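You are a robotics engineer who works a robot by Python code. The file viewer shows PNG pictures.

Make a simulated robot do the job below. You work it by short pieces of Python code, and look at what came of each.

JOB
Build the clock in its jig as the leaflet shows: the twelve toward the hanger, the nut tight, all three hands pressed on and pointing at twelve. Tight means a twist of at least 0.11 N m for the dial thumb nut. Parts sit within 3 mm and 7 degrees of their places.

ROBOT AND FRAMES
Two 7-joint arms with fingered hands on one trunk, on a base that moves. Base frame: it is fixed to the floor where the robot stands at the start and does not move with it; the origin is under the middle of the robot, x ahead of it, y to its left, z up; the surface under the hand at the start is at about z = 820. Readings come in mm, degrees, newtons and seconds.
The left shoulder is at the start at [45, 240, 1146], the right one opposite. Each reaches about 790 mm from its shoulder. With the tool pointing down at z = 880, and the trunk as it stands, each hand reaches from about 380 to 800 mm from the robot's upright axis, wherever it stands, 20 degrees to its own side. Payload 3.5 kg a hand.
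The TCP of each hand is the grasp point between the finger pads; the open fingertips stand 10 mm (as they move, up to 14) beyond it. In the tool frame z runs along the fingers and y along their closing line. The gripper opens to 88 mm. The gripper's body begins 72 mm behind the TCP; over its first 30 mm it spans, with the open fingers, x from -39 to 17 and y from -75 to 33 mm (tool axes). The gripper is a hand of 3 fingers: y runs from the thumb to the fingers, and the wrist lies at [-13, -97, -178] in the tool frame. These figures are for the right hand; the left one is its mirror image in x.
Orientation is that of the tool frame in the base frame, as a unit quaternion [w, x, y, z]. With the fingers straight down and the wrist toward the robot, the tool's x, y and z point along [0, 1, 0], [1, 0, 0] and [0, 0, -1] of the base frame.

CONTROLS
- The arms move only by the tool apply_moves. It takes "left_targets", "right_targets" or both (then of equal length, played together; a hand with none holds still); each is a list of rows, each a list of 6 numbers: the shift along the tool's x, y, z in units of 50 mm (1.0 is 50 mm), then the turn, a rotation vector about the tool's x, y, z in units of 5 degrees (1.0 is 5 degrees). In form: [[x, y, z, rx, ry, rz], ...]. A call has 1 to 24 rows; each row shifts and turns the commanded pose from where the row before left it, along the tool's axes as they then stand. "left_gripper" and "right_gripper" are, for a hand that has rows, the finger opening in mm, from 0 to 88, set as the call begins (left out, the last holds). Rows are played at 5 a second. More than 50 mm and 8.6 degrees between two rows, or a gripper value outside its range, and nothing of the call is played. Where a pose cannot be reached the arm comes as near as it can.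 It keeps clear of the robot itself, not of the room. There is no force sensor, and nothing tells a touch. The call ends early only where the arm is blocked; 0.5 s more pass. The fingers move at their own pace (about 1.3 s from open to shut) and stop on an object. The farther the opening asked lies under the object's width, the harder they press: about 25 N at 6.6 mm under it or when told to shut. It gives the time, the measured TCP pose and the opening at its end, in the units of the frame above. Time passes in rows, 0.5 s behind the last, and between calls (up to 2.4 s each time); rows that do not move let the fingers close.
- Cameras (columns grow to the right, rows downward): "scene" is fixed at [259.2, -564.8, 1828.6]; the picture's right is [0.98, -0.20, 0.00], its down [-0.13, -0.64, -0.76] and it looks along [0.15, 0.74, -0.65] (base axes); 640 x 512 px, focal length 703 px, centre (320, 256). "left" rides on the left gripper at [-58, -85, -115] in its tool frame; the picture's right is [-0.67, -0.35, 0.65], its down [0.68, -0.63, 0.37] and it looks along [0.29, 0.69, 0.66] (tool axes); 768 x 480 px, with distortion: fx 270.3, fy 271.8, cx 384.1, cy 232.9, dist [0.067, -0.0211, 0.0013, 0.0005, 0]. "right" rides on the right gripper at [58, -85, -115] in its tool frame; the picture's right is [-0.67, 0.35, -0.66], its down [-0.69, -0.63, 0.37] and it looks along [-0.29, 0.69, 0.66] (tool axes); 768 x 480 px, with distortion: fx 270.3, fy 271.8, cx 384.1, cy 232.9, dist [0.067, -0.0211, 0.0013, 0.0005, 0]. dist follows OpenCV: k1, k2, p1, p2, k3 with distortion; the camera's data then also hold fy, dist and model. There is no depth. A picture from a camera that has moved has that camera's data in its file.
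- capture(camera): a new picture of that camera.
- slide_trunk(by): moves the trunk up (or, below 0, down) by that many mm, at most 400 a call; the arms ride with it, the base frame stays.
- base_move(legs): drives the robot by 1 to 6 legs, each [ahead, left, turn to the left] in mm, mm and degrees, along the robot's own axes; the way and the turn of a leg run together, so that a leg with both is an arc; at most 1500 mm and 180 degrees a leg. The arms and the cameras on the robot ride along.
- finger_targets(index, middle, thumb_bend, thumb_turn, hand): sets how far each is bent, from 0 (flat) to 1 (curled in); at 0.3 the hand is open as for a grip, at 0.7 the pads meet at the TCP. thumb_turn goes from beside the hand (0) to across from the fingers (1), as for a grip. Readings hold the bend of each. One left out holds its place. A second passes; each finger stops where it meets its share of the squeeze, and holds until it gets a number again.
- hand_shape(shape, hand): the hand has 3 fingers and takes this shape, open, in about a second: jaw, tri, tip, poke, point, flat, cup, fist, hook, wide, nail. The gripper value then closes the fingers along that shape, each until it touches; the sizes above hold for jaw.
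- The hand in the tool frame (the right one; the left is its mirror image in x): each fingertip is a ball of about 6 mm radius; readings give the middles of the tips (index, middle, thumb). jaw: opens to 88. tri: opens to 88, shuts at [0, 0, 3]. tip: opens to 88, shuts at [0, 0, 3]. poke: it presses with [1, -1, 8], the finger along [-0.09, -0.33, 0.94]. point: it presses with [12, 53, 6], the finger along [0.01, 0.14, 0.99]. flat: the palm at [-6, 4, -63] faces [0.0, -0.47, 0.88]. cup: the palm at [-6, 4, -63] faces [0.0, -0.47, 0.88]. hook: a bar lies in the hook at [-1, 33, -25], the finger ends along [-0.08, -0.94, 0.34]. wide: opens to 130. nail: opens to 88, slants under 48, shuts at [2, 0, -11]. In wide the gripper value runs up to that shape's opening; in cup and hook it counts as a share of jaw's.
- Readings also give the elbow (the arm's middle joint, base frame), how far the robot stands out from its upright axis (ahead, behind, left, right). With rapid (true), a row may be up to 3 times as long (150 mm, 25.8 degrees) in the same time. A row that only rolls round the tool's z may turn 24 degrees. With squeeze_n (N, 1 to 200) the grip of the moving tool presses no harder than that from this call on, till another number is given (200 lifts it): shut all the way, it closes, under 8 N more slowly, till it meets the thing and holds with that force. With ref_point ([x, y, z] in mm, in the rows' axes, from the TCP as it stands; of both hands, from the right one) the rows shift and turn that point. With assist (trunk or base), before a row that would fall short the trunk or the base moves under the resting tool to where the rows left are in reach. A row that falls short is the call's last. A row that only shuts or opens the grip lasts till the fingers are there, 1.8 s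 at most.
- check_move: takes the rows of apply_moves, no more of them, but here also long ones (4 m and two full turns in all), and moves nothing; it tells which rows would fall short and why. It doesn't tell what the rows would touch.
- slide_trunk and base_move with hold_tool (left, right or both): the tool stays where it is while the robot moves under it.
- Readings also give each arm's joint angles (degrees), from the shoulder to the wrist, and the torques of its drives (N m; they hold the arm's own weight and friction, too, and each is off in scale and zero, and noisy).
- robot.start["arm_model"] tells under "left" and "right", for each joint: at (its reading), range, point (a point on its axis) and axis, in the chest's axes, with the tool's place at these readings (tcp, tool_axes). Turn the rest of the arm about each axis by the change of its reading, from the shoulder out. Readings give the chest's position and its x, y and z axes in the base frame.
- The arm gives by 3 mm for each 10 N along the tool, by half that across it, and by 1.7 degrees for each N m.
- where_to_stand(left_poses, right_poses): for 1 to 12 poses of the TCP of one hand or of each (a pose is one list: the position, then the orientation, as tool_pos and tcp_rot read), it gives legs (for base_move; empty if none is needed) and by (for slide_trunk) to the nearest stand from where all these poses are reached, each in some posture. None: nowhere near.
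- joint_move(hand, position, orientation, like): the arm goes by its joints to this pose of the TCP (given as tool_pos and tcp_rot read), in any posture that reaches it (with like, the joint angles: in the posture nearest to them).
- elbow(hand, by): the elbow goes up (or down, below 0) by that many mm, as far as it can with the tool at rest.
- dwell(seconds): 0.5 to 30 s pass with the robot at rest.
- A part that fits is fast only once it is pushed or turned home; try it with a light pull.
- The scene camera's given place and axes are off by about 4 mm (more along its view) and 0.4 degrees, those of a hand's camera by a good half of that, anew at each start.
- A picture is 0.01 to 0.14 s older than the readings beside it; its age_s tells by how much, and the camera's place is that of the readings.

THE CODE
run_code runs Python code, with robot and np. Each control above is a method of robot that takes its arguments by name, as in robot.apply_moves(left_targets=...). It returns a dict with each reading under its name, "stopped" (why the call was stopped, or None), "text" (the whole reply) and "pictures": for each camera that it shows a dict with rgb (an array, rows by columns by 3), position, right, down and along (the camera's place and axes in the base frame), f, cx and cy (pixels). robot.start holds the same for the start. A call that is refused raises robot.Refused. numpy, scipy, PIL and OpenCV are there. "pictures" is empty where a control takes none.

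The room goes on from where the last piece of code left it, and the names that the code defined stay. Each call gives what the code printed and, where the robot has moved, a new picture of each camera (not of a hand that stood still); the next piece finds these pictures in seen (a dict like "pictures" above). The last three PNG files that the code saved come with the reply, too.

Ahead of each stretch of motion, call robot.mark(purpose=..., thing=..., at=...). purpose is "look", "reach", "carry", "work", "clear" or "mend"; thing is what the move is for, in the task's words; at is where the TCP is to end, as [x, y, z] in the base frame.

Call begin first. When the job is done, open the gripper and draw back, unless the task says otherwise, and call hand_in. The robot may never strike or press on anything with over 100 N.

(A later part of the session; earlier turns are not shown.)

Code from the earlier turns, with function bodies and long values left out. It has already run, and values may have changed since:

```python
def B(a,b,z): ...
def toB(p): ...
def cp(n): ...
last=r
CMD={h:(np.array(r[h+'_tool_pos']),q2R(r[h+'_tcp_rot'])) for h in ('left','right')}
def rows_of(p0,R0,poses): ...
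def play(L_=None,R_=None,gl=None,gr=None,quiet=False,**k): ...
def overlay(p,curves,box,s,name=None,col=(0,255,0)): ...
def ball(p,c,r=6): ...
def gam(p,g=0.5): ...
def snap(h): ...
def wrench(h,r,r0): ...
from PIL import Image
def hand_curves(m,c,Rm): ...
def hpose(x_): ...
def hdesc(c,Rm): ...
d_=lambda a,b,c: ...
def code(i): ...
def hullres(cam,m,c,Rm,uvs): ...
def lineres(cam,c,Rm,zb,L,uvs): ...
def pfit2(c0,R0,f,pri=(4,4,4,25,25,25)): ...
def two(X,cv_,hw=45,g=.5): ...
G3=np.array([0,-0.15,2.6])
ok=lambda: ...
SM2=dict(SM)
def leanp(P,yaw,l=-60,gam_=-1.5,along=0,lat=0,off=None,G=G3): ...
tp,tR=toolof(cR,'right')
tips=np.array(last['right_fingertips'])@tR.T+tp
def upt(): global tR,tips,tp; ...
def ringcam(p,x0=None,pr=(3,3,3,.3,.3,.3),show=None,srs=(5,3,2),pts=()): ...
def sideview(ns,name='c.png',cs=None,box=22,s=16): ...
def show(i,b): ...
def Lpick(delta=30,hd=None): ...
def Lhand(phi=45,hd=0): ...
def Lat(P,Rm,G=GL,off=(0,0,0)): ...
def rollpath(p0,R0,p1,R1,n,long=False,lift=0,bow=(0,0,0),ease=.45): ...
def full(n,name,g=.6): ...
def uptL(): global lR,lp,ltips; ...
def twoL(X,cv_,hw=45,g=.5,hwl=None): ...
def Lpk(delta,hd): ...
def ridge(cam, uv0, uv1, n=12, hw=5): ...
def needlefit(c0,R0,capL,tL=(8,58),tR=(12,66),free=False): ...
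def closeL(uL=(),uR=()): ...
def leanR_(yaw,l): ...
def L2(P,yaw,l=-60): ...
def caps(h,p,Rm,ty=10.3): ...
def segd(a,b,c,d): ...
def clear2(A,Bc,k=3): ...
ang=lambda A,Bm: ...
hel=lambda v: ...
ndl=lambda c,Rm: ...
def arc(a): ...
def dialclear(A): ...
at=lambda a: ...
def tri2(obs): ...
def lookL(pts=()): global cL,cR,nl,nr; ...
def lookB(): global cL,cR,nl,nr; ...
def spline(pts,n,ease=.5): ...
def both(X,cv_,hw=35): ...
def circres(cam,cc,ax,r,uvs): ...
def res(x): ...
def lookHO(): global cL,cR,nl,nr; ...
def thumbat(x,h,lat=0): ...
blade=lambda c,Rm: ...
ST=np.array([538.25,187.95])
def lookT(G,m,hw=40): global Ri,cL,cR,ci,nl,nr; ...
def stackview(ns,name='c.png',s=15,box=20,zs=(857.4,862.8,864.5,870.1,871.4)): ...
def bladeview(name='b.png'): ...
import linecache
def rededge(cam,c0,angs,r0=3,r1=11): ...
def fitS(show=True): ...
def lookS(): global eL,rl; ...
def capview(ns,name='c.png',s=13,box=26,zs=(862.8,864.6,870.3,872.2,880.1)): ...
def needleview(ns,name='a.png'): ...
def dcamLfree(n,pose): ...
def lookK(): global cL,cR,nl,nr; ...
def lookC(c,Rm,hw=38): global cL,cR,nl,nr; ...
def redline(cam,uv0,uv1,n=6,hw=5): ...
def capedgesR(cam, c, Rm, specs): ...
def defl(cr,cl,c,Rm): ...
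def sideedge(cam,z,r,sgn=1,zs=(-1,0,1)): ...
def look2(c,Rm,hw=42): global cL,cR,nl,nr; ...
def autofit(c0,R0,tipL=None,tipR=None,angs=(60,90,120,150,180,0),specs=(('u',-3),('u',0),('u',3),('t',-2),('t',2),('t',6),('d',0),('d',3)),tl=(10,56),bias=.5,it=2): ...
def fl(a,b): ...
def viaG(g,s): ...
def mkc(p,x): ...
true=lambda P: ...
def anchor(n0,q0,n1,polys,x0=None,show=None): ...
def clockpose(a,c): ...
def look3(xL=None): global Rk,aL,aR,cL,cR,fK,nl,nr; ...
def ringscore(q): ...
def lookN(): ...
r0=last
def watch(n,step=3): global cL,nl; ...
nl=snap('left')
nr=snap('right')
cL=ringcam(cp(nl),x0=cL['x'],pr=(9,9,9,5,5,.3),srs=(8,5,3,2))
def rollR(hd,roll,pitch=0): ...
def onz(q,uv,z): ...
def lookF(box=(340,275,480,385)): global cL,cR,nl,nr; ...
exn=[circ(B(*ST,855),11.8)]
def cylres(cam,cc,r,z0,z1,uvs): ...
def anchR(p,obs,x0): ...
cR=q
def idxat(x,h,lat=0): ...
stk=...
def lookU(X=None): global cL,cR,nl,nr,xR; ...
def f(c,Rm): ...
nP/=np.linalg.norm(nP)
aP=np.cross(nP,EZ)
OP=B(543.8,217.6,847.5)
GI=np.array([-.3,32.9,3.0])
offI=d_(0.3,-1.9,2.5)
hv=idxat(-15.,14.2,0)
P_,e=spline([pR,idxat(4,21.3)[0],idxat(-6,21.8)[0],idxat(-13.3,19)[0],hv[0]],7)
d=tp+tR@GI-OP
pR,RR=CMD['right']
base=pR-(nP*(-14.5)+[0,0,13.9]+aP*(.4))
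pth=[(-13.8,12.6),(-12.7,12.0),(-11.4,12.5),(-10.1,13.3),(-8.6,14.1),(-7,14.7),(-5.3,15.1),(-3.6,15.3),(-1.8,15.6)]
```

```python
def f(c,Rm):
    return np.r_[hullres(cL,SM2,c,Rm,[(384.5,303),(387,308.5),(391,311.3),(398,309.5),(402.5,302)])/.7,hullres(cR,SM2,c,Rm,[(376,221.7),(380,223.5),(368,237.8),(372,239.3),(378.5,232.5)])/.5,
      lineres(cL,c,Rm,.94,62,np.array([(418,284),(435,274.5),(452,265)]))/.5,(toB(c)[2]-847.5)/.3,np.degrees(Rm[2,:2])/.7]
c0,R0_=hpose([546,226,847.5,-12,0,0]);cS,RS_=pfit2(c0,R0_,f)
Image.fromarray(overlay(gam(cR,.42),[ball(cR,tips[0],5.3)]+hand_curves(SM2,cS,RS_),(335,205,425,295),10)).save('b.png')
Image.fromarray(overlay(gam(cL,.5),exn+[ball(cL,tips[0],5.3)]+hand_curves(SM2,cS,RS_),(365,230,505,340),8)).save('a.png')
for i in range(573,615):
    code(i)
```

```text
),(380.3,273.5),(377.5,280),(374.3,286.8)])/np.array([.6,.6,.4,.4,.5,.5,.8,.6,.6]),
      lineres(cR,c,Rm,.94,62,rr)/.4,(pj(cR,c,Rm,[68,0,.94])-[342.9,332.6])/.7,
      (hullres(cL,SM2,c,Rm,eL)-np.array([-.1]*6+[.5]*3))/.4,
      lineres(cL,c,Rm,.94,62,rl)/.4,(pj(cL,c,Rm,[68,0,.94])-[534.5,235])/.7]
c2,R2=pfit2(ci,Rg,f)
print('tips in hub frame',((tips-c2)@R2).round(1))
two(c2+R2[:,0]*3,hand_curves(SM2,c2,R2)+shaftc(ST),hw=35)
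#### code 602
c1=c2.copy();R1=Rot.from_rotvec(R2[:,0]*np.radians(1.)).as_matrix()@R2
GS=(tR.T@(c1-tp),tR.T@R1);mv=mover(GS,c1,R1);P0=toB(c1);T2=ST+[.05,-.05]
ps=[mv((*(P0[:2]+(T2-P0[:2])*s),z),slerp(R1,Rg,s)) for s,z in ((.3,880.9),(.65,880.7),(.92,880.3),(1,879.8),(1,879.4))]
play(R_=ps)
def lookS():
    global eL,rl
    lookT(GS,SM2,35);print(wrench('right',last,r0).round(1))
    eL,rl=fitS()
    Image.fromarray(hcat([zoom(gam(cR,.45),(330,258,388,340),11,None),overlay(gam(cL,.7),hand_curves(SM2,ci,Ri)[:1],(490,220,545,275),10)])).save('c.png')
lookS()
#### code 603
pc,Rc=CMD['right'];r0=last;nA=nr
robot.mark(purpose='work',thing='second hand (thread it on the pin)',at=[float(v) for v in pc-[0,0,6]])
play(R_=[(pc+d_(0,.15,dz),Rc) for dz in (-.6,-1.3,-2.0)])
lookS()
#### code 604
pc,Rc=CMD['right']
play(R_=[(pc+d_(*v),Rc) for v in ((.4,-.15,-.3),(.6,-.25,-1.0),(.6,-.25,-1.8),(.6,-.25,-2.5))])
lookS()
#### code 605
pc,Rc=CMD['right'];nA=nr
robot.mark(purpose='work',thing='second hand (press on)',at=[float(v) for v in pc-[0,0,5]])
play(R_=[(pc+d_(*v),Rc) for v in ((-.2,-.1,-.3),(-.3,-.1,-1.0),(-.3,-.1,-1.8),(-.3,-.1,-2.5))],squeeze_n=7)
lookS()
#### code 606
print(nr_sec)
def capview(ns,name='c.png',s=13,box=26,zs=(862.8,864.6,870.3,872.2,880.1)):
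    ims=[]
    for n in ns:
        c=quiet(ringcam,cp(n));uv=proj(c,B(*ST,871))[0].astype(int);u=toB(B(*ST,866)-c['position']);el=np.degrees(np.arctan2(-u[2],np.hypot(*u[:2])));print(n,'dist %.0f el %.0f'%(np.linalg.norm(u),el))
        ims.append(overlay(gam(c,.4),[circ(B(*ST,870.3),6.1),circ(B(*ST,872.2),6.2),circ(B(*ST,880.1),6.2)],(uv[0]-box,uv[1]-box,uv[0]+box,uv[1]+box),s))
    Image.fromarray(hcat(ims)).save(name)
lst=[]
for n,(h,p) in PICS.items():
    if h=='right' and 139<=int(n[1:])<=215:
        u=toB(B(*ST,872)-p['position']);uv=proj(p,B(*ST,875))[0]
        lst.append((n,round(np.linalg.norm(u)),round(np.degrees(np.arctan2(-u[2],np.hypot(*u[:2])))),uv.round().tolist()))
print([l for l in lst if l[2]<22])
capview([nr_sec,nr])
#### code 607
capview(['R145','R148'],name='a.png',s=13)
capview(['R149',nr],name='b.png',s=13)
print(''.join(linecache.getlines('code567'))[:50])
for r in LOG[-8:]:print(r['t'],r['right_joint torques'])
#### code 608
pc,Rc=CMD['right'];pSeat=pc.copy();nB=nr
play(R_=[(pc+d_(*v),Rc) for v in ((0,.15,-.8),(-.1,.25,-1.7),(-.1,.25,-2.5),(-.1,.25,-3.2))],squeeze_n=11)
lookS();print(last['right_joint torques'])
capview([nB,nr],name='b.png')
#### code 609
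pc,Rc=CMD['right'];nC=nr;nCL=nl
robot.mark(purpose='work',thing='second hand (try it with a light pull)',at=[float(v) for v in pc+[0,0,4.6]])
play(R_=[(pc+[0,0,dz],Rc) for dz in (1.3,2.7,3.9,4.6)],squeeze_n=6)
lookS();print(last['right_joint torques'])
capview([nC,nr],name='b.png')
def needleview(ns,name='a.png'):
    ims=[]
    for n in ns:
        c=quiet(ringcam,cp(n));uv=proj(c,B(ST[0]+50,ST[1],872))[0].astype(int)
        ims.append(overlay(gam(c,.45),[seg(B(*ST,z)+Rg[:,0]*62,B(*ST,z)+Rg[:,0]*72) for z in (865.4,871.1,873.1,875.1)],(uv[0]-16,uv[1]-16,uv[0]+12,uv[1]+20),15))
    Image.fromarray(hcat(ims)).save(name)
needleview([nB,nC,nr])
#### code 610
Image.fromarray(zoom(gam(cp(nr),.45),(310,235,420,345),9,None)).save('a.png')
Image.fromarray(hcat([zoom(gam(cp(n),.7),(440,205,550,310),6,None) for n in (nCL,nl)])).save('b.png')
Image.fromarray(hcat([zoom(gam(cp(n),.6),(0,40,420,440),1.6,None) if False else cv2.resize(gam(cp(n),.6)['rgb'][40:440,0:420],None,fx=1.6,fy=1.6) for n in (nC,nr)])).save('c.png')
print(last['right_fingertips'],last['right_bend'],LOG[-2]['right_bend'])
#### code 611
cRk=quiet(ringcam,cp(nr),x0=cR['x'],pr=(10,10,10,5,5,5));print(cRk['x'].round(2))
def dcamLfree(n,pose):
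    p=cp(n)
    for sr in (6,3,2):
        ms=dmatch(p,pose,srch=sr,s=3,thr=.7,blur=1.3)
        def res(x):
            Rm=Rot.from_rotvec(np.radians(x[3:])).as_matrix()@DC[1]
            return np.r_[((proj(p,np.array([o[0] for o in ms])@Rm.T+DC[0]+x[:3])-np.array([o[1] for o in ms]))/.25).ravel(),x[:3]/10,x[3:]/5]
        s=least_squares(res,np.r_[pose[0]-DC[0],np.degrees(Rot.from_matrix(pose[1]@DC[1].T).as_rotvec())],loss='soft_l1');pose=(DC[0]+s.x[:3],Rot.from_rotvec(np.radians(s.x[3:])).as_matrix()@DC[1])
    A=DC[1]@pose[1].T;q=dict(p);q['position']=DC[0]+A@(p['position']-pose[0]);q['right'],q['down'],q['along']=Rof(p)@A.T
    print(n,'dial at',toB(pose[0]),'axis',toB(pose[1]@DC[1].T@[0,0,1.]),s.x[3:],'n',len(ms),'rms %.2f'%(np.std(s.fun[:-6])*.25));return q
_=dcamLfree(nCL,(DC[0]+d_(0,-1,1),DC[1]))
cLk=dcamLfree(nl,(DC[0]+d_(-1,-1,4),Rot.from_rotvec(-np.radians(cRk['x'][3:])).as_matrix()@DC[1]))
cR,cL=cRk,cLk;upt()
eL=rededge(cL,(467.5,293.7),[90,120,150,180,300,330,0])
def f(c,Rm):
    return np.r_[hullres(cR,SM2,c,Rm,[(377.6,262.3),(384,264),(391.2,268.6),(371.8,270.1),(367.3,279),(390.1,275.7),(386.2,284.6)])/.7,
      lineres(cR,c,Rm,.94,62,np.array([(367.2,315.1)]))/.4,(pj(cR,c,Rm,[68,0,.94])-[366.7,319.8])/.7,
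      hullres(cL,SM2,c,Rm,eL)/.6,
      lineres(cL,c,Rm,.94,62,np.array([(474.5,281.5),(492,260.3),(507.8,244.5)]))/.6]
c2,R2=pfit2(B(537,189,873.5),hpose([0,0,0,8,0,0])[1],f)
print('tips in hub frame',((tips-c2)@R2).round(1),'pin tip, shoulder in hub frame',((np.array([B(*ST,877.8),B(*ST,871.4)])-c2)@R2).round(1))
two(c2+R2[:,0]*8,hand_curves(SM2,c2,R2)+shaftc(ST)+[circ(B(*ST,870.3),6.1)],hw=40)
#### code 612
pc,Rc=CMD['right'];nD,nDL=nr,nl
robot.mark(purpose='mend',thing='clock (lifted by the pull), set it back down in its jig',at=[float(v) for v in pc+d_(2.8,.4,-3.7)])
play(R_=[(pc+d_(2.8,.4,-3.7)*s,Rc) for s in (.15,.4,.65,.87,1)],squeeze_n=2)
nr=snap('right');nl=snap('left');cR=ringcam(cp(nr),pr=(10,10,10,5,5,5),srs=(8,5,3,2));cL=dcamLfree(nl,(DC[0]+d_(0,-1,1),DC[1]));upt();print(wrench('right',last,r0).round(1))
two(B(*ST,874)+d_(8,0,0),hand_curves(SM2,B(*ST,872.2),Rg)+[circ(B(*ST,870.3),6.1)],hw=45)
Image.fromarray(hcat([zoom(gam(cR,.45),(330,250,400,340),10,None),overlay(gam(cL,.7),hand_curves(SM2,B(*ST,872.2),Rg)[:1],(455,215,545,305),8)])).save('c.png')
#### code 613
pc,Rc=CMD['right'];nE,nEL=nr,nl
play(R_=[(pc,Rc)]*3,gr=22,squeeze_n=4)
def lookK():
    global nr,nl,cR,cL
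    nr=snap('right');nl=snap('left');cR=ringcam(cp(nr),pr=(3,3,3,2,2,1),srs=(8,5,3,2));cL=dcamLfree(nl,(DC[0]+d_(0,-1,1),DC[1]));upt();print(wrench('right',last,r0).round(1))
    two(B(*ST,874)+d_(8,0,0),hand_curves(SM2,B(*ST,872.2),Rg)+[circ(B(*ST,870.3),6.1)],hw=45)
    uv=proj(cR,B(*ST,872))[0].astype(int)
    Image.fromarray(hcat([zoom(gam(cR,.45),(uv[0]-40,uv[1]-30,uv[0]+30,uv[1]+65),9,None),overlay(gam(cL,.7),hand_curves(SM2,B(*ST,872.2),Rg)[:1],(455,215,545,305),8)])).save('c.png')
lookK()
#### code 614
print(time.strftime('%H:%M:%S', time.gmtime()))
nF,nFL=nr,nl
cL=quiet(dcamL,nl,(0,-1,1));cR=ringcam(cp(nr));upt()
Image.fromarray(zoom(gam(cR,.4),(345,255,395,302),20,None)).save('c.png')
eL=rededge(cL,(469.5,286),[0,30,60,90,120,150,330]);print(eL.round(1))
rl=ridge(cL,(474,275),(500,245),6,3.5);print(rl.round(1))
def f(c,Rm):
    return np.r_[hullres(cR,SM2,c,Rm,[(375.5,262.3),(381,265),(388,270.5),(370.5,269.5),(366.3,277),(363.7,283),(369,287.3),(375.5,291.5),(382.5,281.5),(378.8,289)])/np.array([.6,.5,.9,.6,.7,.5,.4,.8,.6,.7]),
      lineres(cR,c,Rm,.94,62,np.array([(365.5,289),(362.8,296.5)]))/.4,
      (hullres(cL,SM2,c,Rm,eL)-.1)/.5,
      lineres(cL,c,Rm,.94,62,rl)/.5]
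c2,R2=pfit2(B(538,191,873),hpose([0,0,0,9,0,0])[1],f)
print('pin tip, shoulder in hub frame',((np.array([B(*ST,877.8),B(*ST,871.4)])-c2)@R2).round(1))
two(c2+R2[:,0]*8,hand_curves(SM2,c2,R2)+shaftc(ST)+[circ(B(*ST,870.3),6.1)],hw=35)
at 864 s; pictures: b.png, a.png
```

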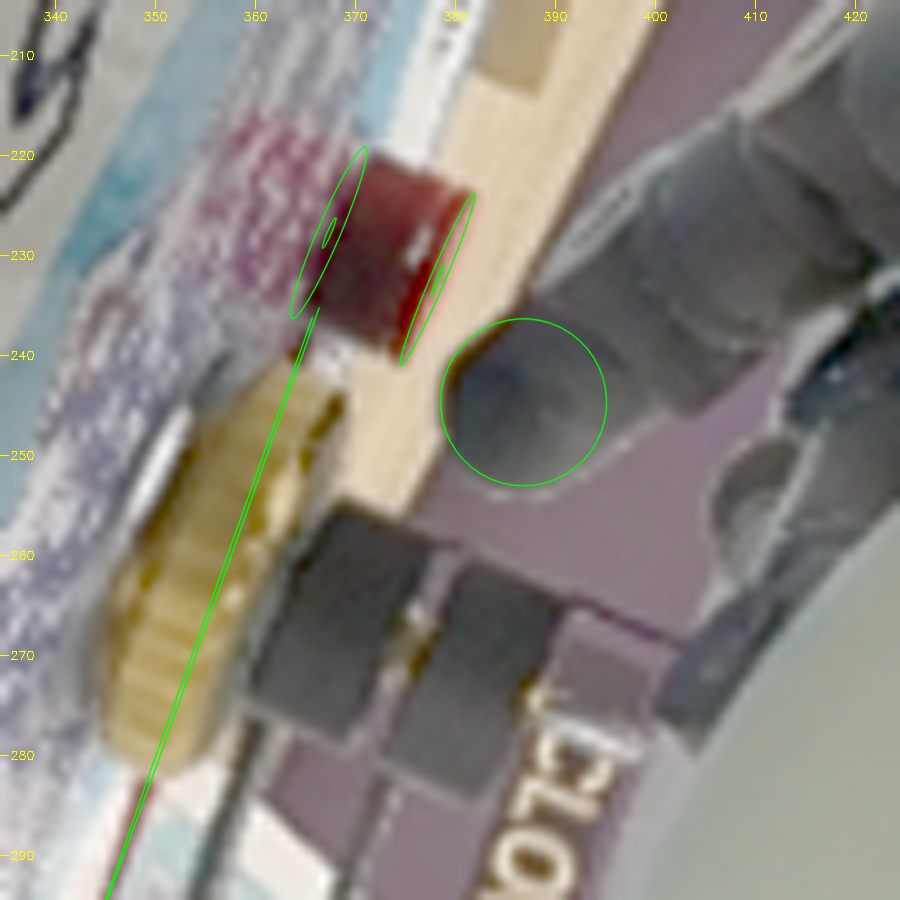

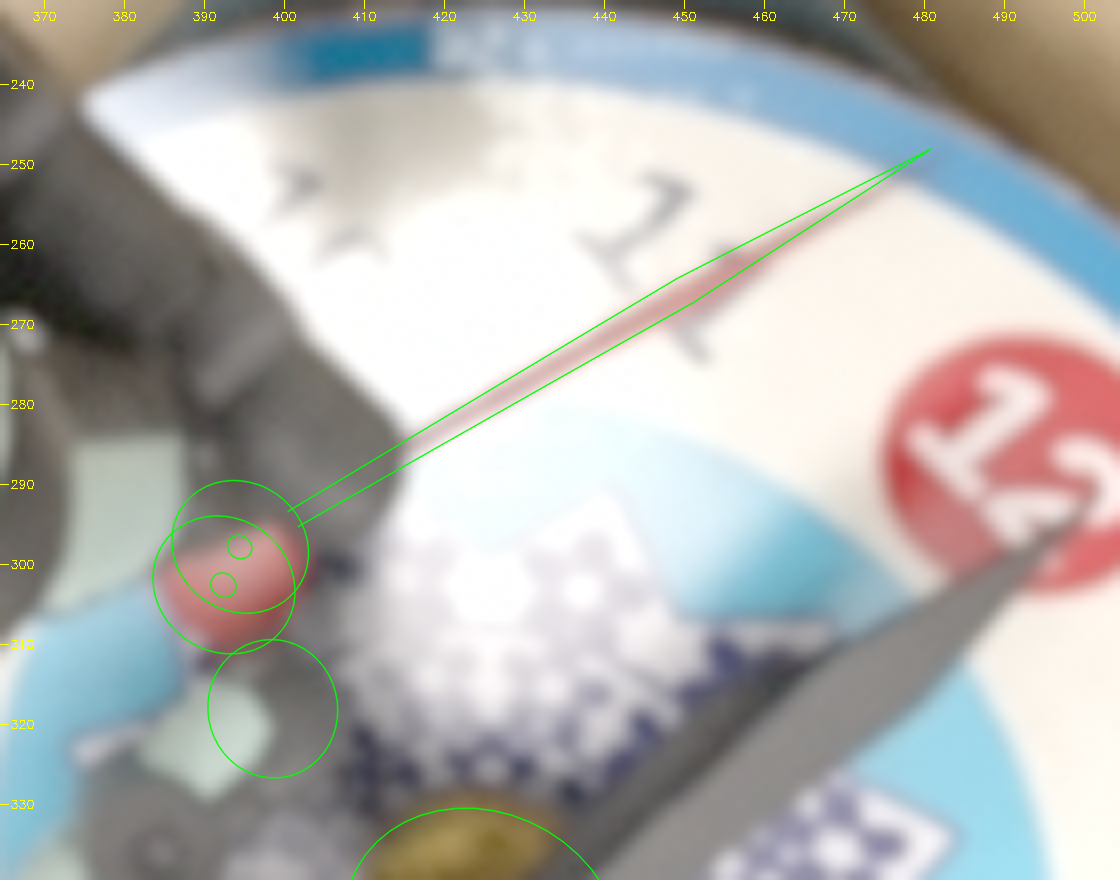

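```python
print(hdesc(cS,RS_))
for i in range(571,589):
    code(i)
```

```text
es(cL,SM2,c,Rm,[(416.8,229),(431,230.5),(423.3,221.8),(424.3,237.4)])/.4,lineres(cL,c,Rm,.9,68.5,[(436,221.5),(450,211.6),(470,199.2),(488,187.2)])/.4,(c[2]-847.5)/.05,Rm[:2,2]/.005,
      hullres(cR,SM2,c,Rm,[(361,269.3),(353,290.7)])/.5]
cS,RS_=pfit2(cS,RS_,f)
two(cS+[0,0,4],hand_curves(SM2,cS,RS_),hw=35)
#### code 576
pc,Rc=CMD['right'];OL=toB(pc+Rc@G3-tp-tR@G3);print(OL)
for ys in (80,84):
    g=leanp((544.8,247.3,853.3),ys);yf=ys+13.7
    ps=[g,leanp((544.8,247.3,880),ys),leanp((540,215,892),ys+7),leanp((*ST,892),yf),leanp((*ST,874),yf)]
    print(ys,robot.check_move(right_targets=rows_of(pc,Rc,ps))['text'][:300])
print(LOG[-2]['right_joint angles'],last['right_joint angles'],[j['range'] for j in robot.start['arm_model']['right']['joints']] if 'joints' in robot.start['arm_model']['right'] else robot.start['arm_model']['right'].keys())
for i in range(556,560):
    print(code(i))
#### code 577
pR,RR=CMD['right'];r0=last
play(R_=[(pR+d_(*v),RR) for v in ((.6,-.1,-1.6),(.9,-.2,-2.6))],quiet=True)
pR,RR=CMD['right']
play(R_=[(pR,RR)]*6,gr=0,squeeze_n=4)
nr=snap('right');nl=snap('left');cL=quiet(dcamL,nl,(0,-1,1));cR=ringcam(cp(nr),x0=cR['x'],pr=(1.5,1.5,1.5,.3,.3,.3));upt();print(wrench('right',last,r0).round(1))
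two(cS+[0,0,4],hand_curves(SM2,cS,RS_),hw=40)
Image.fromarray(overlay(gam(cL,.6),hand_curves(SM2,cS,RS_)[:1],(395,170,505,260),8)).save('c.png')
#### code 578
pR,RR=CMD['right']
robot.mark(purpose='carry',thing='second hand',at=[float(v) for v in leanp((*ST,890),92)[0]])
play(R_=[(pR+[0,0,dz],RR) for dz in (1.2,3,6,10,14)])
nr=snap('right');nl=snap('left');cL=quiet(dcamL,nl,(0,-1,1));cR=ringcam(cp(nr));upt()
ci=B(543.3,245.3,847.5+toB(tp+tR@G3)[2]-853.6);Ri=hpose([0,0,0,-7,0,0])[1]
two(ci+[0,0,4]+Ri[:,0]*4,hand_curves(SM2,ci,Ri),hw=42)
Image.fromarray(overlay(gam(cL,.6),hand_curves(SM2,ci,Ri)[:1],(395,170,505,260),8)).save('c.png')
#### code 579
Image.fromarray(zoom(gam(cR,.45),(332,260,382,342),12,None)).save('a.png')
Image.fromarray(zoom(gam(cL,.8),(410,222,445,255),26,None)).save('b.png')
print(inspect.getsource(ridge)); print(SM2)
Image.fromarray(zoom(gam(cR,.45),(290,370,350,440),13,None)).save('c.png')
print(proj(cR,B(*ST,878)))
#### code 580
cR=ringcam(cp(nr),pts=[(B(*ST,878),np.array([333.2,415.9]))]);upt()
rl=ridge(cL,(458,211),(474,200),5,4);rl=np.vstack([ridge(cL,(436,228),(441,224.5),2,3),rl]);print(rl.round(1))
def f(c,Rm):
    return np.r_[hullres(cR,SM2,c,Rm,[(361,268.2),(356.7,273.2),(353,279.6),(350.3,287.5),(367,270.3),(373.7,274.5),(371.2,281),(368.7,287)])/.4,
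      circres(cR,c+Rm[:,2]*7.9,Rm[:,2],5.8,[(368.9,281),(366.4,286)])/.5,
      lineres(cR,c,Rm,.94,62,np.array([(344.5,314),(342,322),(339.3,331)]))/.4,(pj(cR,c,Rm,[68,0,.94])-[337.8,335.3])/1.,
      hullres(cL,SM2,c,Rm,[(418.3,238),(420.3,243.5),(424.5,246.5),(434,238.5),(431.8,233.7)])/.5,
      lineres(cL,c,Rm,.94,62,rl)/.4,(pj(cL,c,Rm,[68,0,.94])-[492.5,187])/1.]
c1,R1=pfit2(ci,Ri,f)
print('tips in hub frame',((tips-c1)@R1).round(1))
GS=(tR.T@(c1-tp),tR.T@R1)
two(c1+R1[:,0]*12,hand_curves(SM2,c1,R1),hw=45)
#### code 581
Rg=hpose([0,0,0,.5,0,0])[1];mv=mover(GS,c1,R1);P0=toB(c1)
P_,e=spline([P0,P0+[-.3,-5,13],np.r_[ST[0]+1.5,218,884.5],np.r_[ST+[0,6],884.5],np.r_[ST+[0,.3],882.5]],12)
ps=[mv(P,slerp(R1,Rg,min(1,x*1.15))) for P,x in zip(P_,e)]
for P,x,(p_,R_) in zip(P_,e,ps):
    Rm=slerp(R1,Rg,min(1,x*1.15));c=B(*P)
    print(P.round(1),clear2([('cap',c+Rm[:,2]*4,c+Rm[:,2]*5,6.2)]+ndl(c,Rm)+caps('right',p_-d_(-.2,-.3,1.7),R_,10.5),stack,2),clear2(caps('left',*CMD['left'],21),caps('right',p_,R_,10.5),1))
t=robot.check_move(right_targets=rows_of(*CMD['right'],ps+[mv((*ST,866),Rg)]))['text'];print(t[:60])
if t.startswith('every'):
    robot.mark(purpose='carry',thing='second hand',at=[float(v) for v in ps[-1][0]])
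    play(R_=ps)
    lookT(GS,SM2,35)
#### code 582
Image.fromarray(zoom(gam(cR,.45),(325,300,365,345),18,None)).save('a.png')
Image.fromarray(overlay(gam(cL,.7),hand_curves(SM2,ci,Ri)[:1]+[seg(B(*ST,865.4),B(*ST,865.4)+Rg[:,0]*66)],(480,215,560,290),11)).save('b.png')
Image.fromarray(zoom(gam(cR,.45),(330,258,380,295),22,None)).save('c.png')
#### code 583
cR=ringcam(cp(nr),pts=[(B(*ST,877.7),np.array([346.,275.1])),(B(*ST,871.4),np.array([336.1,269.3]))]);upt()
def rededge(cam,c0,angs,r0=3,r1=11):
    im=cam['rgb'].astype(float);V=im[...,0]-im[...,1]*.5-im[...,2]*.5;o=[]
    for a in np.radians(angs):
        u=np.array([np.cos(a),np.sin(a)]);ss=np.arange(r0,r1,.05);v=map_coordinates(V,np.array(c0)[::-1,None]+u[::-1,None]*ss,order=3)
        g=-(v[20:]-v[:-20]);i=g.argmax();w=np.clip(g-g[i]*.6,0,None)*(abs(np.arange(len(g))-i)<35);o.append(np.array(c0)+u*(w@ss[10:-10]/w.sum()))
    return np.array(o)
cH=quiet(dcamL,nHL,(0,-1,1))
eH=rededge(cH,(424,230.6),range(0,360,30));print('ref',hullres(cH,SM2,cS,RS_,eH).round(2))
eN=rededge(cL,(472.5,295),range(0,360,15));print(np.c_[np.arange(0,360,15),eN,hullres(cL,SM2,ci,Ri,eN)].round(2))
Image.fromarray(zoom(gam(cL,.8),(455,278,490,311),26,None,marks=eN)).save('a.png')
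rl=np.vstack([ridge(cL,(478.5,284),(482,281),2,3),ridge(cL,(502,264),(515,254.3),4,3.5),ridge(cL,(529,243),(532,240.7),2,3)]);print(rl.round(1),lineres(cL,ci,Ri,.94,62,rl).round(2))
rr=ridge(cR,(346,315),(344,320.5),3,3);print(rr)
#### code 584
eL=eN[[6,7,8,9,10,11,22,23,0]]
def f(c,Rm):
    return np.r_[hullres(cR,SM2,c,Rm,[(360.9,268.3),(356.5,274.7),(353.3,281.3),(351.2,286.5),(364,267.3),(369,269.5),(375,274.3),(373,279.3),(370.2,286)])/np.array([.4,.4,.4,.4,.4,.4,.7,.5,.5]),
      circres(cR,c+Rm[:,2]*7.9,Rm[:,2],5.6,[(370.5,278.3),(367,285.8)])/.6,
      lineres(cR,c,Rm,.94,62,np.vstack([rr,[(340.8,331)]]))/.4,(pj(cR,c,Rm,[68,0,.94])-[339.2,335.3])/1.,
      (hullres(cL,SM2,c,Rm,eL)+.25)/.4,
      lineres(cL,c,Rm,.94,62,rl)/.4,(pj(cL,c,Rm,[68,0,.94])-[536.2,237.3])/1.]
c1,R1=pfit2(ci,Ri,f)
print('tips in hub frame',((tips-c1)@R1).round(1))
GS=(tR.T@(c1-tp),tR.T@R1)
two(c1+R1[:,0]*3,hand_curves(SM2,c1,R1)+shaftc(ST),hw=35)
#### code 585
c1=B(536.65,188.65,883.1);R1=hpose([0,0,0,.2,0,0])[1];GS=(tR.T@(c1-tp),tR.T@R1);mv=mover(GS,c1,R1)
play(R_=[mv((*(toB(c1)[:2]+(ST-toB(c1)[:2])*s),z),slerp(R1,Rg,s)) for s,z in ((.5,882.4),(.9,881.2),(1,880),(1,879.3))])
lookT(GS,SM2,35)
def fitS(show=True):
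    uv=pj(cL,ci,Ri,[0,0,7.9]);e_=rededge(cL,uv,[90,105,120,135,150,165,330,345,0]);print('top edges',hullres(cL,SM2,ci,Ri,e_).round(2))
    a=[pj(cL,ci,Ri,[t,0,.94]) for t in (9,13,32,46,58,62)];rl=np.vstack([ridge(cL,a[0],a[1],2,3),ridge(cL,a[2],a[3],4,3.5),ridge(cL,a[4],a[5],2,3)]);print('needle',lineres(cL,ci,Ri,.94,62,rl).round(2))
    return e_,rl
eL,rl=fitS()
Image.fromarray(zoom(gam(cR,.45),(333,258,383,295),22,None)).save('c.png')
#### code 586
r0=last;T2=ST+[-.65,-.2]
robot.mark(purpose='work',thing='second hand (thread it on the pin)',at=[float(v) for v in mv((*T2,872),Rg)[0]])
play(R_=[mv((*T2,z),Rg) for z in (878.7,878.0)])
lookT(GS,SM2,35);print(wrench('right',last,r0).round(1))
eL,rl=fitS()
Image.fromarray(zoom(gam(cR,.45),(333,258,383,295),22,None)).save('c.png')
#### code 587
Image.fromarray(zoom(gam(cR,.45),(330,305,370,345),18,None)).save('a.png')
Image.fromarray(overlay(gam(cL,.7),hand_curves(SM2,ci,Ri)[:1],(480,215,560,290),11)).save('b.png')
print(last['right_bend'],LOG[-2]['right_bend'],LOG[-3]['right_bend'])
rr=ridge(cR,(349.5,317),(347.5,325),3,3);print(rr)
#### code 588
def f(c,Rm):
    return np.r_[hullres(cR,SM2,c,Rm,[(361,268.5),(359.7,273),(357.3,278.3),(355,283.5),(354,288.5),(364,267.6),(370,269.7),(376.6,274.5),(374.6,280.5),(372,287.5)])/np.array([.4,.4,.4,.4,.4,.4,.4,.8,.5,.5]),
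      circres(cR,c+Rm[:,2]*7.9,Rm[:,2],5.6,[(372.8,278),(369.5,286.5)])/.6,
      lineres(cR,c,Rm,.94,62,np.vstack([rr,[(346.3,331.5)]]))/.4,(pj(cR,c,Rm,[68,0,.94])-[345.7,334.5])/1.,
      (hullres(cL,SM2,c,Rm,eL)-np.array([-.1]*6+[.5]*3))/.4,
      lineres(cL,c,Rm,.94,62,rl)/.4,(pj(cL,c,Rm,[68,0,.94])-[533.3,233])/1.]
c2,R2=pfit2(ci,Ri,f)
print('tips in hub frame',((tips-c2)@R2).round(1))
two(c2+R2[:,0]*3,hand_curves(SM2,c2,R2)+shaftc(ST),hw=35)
at 864 s; pictures: none, as the robot has not moved
```

```python
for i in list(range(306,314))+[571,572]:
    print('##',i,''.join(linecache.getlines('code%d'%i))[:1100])
print(hdesc(cS,RS_))
```

```text
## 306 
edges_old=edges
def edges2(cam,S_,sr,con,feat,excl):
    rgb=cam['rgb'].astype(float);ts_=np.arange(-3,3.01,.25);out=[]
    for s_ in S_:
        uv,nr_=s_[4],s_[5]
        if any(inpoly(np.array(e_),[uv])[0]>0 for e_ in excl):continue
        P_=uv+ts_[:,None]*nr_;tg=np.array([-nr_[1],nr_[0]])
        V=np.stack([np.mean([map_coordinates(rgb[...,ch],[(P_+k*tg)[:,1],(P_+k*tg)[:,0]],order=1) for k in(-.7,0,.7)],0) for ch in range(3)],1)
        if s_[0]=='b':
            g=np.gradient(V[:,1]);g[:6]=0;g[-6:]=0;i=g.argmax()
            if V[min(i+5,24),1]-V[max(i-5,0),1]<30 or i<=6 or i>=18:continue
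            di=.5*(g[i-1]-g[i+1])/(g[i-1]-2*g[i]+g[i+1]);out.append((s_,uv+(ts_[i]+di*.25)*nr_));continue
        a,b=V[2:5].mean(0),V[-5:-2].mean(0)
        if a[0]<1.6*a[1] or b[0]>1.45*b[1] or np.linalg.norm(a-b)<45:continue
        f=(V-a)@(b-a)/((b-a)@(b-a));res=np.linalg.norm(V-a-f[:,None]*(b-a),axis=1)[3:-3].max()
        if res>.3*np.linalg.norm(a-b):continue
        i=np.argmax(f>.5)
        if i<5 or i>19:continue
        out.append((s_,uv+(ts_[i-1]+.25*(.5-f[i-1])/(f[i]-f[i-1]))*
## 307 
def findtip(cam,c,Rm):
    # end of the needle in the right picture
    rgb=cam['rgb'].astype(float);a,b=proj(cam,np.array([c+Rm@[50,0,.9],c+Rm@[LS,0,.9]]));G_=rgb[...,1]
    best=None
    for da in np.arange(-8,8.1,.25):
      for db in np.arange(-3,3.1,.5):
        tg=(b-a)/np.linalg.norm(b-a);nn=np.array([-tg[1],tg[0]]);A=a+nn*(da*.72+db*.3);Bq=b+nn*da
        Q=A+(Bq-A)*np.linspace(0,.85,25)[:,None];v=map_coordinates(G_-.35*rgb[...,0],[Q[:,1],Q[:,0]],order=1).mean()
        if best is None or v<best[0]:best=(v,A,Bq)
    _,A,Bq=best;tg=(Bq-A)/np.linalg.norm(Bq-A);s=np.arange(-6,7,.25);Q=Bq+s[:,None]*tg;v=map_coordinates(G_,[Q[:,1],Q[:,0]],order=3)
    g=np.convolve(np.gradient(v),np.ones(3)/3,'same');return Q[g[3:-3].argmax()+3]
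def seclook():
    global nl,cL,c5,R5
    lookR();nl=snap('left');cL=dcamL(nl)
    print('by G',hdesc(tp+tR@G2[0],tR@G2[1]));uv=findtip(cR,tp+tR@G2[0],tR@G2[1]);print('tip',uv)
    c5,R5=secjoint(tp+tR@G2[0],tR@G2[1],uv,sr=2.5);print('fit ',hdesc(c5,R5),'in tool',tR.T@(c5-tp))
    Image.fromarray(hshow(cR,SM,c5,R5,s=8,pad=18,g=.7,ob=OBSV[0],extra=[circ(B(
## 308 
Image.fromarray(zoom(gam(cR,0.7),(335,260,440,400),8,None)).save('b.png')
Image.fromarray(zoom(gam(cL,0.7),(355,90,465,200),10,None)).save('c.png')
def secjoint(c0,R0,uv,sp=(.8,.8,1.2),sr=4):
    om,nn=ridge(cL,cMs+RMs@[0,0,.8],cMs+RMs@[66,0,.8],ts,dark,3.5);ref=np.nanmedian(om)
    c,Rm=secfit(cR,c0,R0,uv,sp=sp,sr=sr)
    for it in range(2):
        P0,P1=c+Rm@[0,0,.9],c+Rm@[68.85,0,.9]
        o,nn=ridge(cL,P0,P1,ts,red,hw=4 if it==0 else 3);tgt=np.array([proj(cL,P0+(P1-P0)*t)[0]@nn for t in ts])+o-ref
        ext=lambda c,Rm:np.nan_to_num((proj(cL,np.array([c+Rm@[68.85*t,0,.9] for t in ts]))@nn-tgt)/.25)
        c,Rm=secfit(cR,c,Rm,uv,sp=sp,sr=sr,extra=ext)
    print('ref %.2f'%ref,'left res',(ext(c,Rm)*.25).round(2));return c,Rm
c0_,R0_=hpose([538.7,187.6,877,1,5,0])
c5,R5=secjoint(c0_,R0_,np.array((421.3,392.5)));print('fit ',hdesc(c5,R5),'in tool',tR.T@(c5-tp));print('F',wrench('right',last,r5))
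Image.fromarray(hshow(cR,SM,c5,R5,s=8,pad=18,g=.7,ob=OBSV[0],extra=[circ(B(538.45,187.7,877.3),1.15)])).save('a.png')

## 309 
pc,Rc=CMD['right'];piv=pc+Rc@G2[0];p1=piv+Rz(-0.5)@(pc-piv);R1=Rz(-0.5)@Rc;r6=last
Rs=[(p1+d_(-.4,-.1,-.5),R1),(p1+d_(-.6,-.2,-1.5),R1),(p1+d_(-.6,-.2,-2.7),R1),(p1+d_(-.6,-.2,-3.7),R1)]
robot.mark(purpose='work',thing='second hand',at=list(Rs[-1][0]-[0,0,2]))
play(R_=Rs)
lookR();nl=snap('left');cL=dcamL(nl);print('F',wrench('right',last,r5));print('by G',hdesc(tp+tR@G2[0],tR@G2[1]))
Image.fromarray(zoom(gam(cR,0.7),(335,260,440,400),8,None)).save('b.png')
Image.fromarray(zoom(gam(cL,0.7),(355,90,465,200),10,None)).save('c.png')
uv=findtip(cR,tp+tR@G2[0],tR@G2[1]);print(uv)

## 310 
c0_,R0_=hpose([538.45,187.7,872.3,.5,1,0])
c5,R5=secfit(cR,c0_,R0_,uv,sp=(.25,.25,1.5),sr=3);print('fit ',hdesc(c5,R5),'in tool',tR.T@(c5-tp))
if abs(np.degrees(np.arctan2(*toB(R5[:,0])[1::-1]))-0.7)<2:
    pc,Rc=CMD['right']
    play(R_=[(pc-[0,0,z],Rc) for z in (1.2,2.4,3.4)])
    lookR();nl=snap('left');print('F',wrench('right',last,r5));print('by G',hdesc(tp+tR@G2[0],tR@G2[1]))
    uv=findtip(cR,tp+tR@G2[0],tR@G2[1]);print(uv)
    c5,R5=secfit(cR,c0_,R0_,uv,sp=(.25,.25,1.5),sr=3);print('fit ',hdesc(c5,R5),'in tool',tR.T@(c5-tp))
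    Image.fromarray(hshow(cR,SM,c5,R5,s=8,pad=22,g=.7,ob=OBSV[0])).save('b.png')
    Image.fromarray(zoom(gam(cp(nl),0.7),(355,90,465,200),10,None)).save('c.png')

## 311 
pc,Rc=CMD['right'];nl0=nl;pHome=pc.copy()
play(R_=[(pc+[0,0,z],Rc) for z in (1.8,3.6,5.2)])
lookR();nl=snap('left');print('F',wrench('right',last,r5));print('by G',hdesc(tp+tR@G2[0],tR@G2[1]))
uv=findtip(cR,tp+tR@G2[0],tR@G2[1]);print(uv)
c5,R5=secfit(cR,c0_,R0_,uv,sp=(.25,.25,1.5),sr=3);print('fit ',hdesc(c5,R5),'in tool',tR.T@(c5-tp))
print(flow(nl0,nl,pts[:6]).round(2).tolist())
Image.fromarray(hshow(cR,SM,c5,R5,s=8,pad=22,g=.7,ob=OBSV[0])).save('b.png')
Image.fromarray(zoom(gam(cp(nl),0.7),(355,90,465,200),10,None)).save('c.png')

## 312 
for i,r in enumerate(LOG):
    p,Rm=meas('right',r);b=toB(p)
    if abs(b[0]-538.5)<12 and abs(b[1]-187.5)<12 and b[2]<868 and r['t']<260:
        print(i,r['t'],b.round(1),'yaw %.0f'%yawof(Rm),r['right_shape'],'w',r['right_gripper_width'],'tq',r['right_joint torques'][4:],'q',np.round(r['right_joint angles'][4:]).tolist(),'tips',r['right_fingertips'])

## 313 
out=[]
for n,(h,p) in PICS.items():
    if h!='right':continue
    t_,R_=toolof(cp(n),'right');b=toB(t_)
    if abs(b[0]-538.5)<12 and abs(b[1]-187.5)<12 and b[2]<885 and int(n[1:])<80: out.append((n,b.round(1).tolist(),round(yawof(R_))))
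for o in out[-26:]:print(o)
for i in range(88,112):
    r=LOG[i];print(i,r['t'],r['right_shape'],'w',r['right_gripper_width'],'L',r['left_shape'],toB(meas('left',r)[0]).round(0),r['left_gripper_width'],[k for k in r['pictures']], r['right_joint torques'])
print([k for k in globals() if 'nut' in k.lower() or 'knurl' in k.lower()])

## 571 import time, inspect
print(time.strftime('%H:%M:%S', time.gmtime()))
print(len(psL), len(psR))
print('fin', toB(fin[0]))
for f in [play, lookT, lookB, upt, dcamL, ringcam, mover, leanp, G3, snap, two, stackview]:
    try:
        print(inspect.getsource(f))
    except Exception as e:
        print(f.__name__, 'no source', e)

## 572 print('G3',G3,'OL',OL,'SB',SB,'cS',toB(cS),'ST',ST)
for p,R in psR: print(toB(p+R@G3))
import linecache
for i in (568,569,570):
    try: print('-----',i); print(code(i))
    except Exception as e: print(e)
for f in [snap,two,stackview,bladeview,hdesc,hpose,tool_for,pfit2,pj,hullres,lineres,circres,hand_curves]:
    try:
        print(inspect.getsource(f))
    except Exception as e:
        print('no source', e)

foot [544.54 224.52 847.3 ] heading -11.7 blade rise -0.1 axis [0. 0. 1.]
at 864 s; pictures: none, as the robot has not moved
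```

```python
print('camL',toB(cL['position']),'camR',toB(cR['position']))
OL=np.array([.3,-1.9,2.5]);YS=80;SB=toB(cS)[:2]
pR,RR=CMD['right'];pL,RL=CMD['left'];g0=toB(pR+RR@G3)-OL
P_,e=spline([g0,g0+[-1,1.5,13],g0+[-2,8,24]],4,ease=0);up=[leanp(P,96-2*x) for P,x in zip(P_,e)]
P2,e2_=spline([P_[-1],[543,207,890],[544,222,881],np.r_[SB+[0,.3],866],np.r_[SB,857]],9,ease=.4);ov=[leanp(P,94+(YS-94)*min(1,x*1.4)) for P,x in zip(P2,e2_)]
pL2=pL+d_(14,16,6);psL=[(pL+(pL2-pL)*s,RL) for s in (.15,.5,.85,1)]
sec=[('cap',cS+[0,0,3],cS+[0,0,4],6.4)]+ndl(cS,RS_)
for k,(p_,R_) in enumerate(up+ov+[leanp((*SB,853.2),YS)]):
    ty=33 if k<4 else max(15.2,33-7*(k-3))
    Bq=caps('right',p_-d_(*OL),R_,ty);print(toB(p_+R_@G3-d_(*OL)).round(1),clear2(Bq,stk+sec,3),'|',clear2(Bq,caps('left',psL[min(k,3)][0],RL,16),1),'|',dialclear(Bq))
print(robot.check_move(right_targets=rows_of(pR,RR,up+ov+[leanp((*SB,853.2),YS),leanp((*ST,890),92),leanp((*ST,872),92)]))['text'][:150])
print(robot.check_move(left_targets=rows_of(pL,RL,psL))['text'][:150])
# line of sight of the moved left camera past its own hand
cam=cL['position']+pL2-pL
for X in (cS+[0,0,8],cS+RS_[:,0]*30,cS+RS_[:,0]*66,B(*ST,886),B(ST[0]+66,ST[1],880)):
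    print(toB(X).round(),clear2([('ray',cam+(X-cam)*.25,X,0)],[c_ for c_ in caps('left',pL2,RL,12) if c_[0]!='cam'],2))
```

```text
camL [ 625.73  256.5  1026.84] camR [428.83  87.48 869.62]
[545.8 182.7 869.1] it-cap 8.1 i2-cap 13.4 it-nut 15.2 | it-tt 31.0 | tt 14.8
[545.3 183.9 875.3] it-cap 13.5 it-hub 18.1 i2-cap 19.0 | it-tt 33.5 | tt 21.0
[544.8 186.7 881.1] it-cap 18.5 it-hub 22.6 i2-cap 24.3 | it-tt 36.7 | tt 26.8
[544.3 190.4 886.5] it-cap 23.5 tt-hub 23.7 tt-pin 25.1 | it-tt 36.4 | tt 32.2
[543.8 195.  888.1] tt-pin 15.0 tt-hub 15.6 tt-min 18.9 | it-tt 36.2 | tt 34.0
[543.2 200.9 889.7] tt-pin 7.0 tt-hub 10.3 t2-pin 12.1 | it-tt 35.9 | tt 35.8
[543.  207.9 889.9] tt-pin 6.6 t2-pin 8.9 tt-hub 10.2 | it-tt 34.2 | tt 36.0
[543.3 215.3 887.3] t2-pin 8.0 tt-pin 8.2 tt-hub 10.6 | it-tt 32.0 | tt 33.4
[543.9 221.3 882. ] t2-pin 8.2 t2-hub 9.6 tt-pin 9.9 | it-tt 32.3 | tt 28.2
[544.3 224.2 875. ] t2-hub 7.3 t2-pin 8.8 tt-hub 8.9 | it-it 32.3 | tt 21.2
[544.5 224.8 867.8] t2-hub 5.0 tt-hub 7.0 t2-nut 7.8 | it-it 33.3 | tt 14.0
[544.6 224.7 861.7] t2-nut 3.5 t2-hub 4.3 tt-nut 5.0 | it-it 35.4 | tt 7.8
[544.5 224.5 857. ] t2-nut 0.8 tt-nut 2.6 tt-cap 3.6 | it-it 37.6 | tt 3.2
[544.5 224.5 853.2] t2-nut -0.6 tt-nut 1.3 tt-cap 2.7 | it-it 39.5 | tt -0.6
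every row is in reach
right fingertips at the last pose, as now bent (base frame): [[416.0, 407.0, 875.0], [399.0, 359.0, 901.0], [442.0, 345.0, 872.0
every row is in reach
left fingertips at the last pose, as now bent (base frame): [[449.0, 450.0, 896.0], [429.0, 475.0, 924.0], [439.0, 453.0, 891.0]
[545. 225. 855.] ray-t1 -4.4 ray-t2 -1.7
[574. 218. 847.] ray-tt 6.3 ray-t2 7.2
[609. 211. 847.] ray-t1 28.0 ray-t2 29.8
[538. 188. 886.] ray-t1 18.9 ray-wr 23.1
[604. 188. 880.] ray-t1 33.5 ray-wr 34.9
at 866 s; pictures: scene
```

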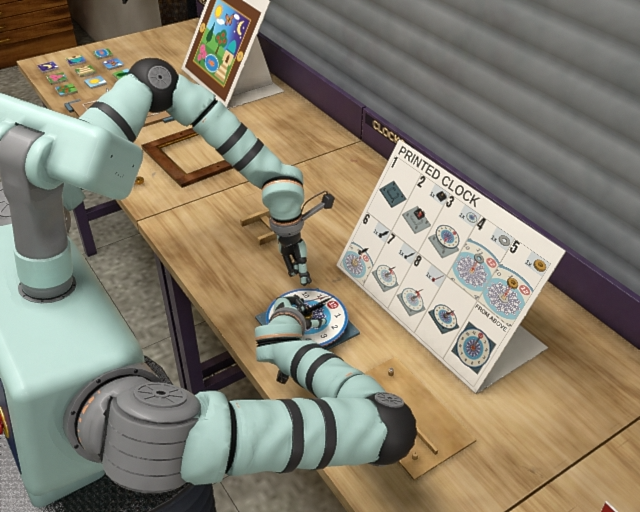

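```python
for sh in ((0,20,0),(0,28,0),(0,28,-12),(-8,30,-10),(-12,34,-12),(0,35,-15),(-15,40,-15)):
    pL2=pL+d_(*sh);cam=cL['position']+pL2-pL;A=caps('left',pL2,RL,12)
    o=[clear2([('ray',cam+(X-cam)*.25,X,0)],[c_ for c_ in A if c_[0]!='cam'],1) for X in (cS+[0,0,8],cS+d_(2,14,8))]
    print(sh,o,'dist %.0f'%np.linalg.norm(cam-B(*ST,886)),min((float(clear2(caps('right',p_-d_(*OL),R_,18),A,1).split()[-1]) for p_,R_ in ov)),dialclear(A))
```

```text
(0, 20, 0) ['ray-t1 1.4', 'ray-t2 -7.2'] dist 188 16.3 it 24.3
(0, 28, 0) ['ray-t1 5.2', 'ray-t2 -2.2'] dist 192 19.5 it 25.8
(0, 28, -12) ['ray-t1 5.8', 'ray-t1 -0.9'] dist 183 15.4 it 14.8
(-8, 30, -10) ['ray-t1 8.9', 'ray-t2 1.8'] dist 182 11.1 it 16.3
(-12, 34, -12) ['ray-t1 12.2', 'ray-t2 5.6'] dist 181 9.6 it 16.0
(0, 35, -15) ['ray-t1 9.8', 'ray-t1 2.7'] dist 185 18.8 it 16.5
(-15, 40, -15) ['ray-t1 16.3', 'ray-t1 10.4'] dist 181 10.5 it 17.2
at 866 s; pictures: none, as the robot has not moved
```

```python
YS=78.3;pL2=pL+d_(-5,35,-13);psL=[(pL+(pL2-pL)*s,RL) for s in (.15,.5,.85,1)]
P2,e2_=spline([P_[-1],[543,207,890],[544,222,881],np.r_[SB+[0,1.],866],np.r_[SB+[0,.7],857.5]],9,ease=.4);ov=[leanp(P,94+(YS-94)*min(1,x*1.4)) for P,x in zip(P2,e2_)]
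robot.mark(purpose='reach',thing='second hand',at=[float(v) for v in leanp((*SB,853.2),YS)[0]])
play(L_=psL,R_=up,gl=16,squeeze_n=8,quiet=True)
play(R_=ov,gr=17)
def lookP(c,Rm,hw=40):
    global nr,nl,cL,cR
    nl=snap('left');nr=snap('right');cL=ringcam(cp(nl),pr=(3,3,3,2,2,.3),srs=(8,5,3,2));cR=ringcam(cp(nr),pr=(3,3,3,.4,.4,.4),srs=(8,5,3,2));upt();print('F right',wrench('right',last,r0).round(1))
    print('tips in hub frame',((tips[[0,2]]-c)@Rm).round(1))
    two(c+Rm[:,0]*3+[0,0,4],hand_curves(SM2,c,Rm),hw=hw)
lookP(cS,RS_)
```

```text
t 869.6 chest [24.7, 127.7, 1147.8]
right [416.9 412.3 860.4] B [541.78 224.21 860.4 ] err [-0.94 -0.03 -0.9 ] rot err [0.23 0.11 0.05] w 16.3 
   q [70.0, 16.6, -84.6, 99.6, 14.5, -80.5, 42.7] el [411.9, 31.7, 1008.8] tips [[-0.3, 13.6, 3.1], [-9.2, -3.0, -39.4], [-0.2, -15.0, 3.4]]
ringcam [ 1.34  0.79 -2.49 -0.06  0.3   0.01] n 214 mad 1.06 sd [0.72 0.6  0.63]
ringcam [ 0.3   2.93 -2.02  0.    0.04  0.09] n 124 mad 0.29 sd [0.25 0.97 0.13]
R373 L371 idx [547.63 238.49 857.85] thumb [542.1  210.45 856.75] G3 [544.3  225.14 857.42] cmd-true [ 0.54 -1.83  2.58] [[-0.3, 13.6, 3.1], [-9.2, -3.0, -39.4], [-0.2, -15.0, 3.4]] 16.3
F right [ 0.5 -0.3 -0.5]
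tips in hub frame [[  0.2  14.3  10.6]
 [  0.5 -14.3   9.4]]
at 870 s; pictures: scene, right, left, a.png, b.png
```

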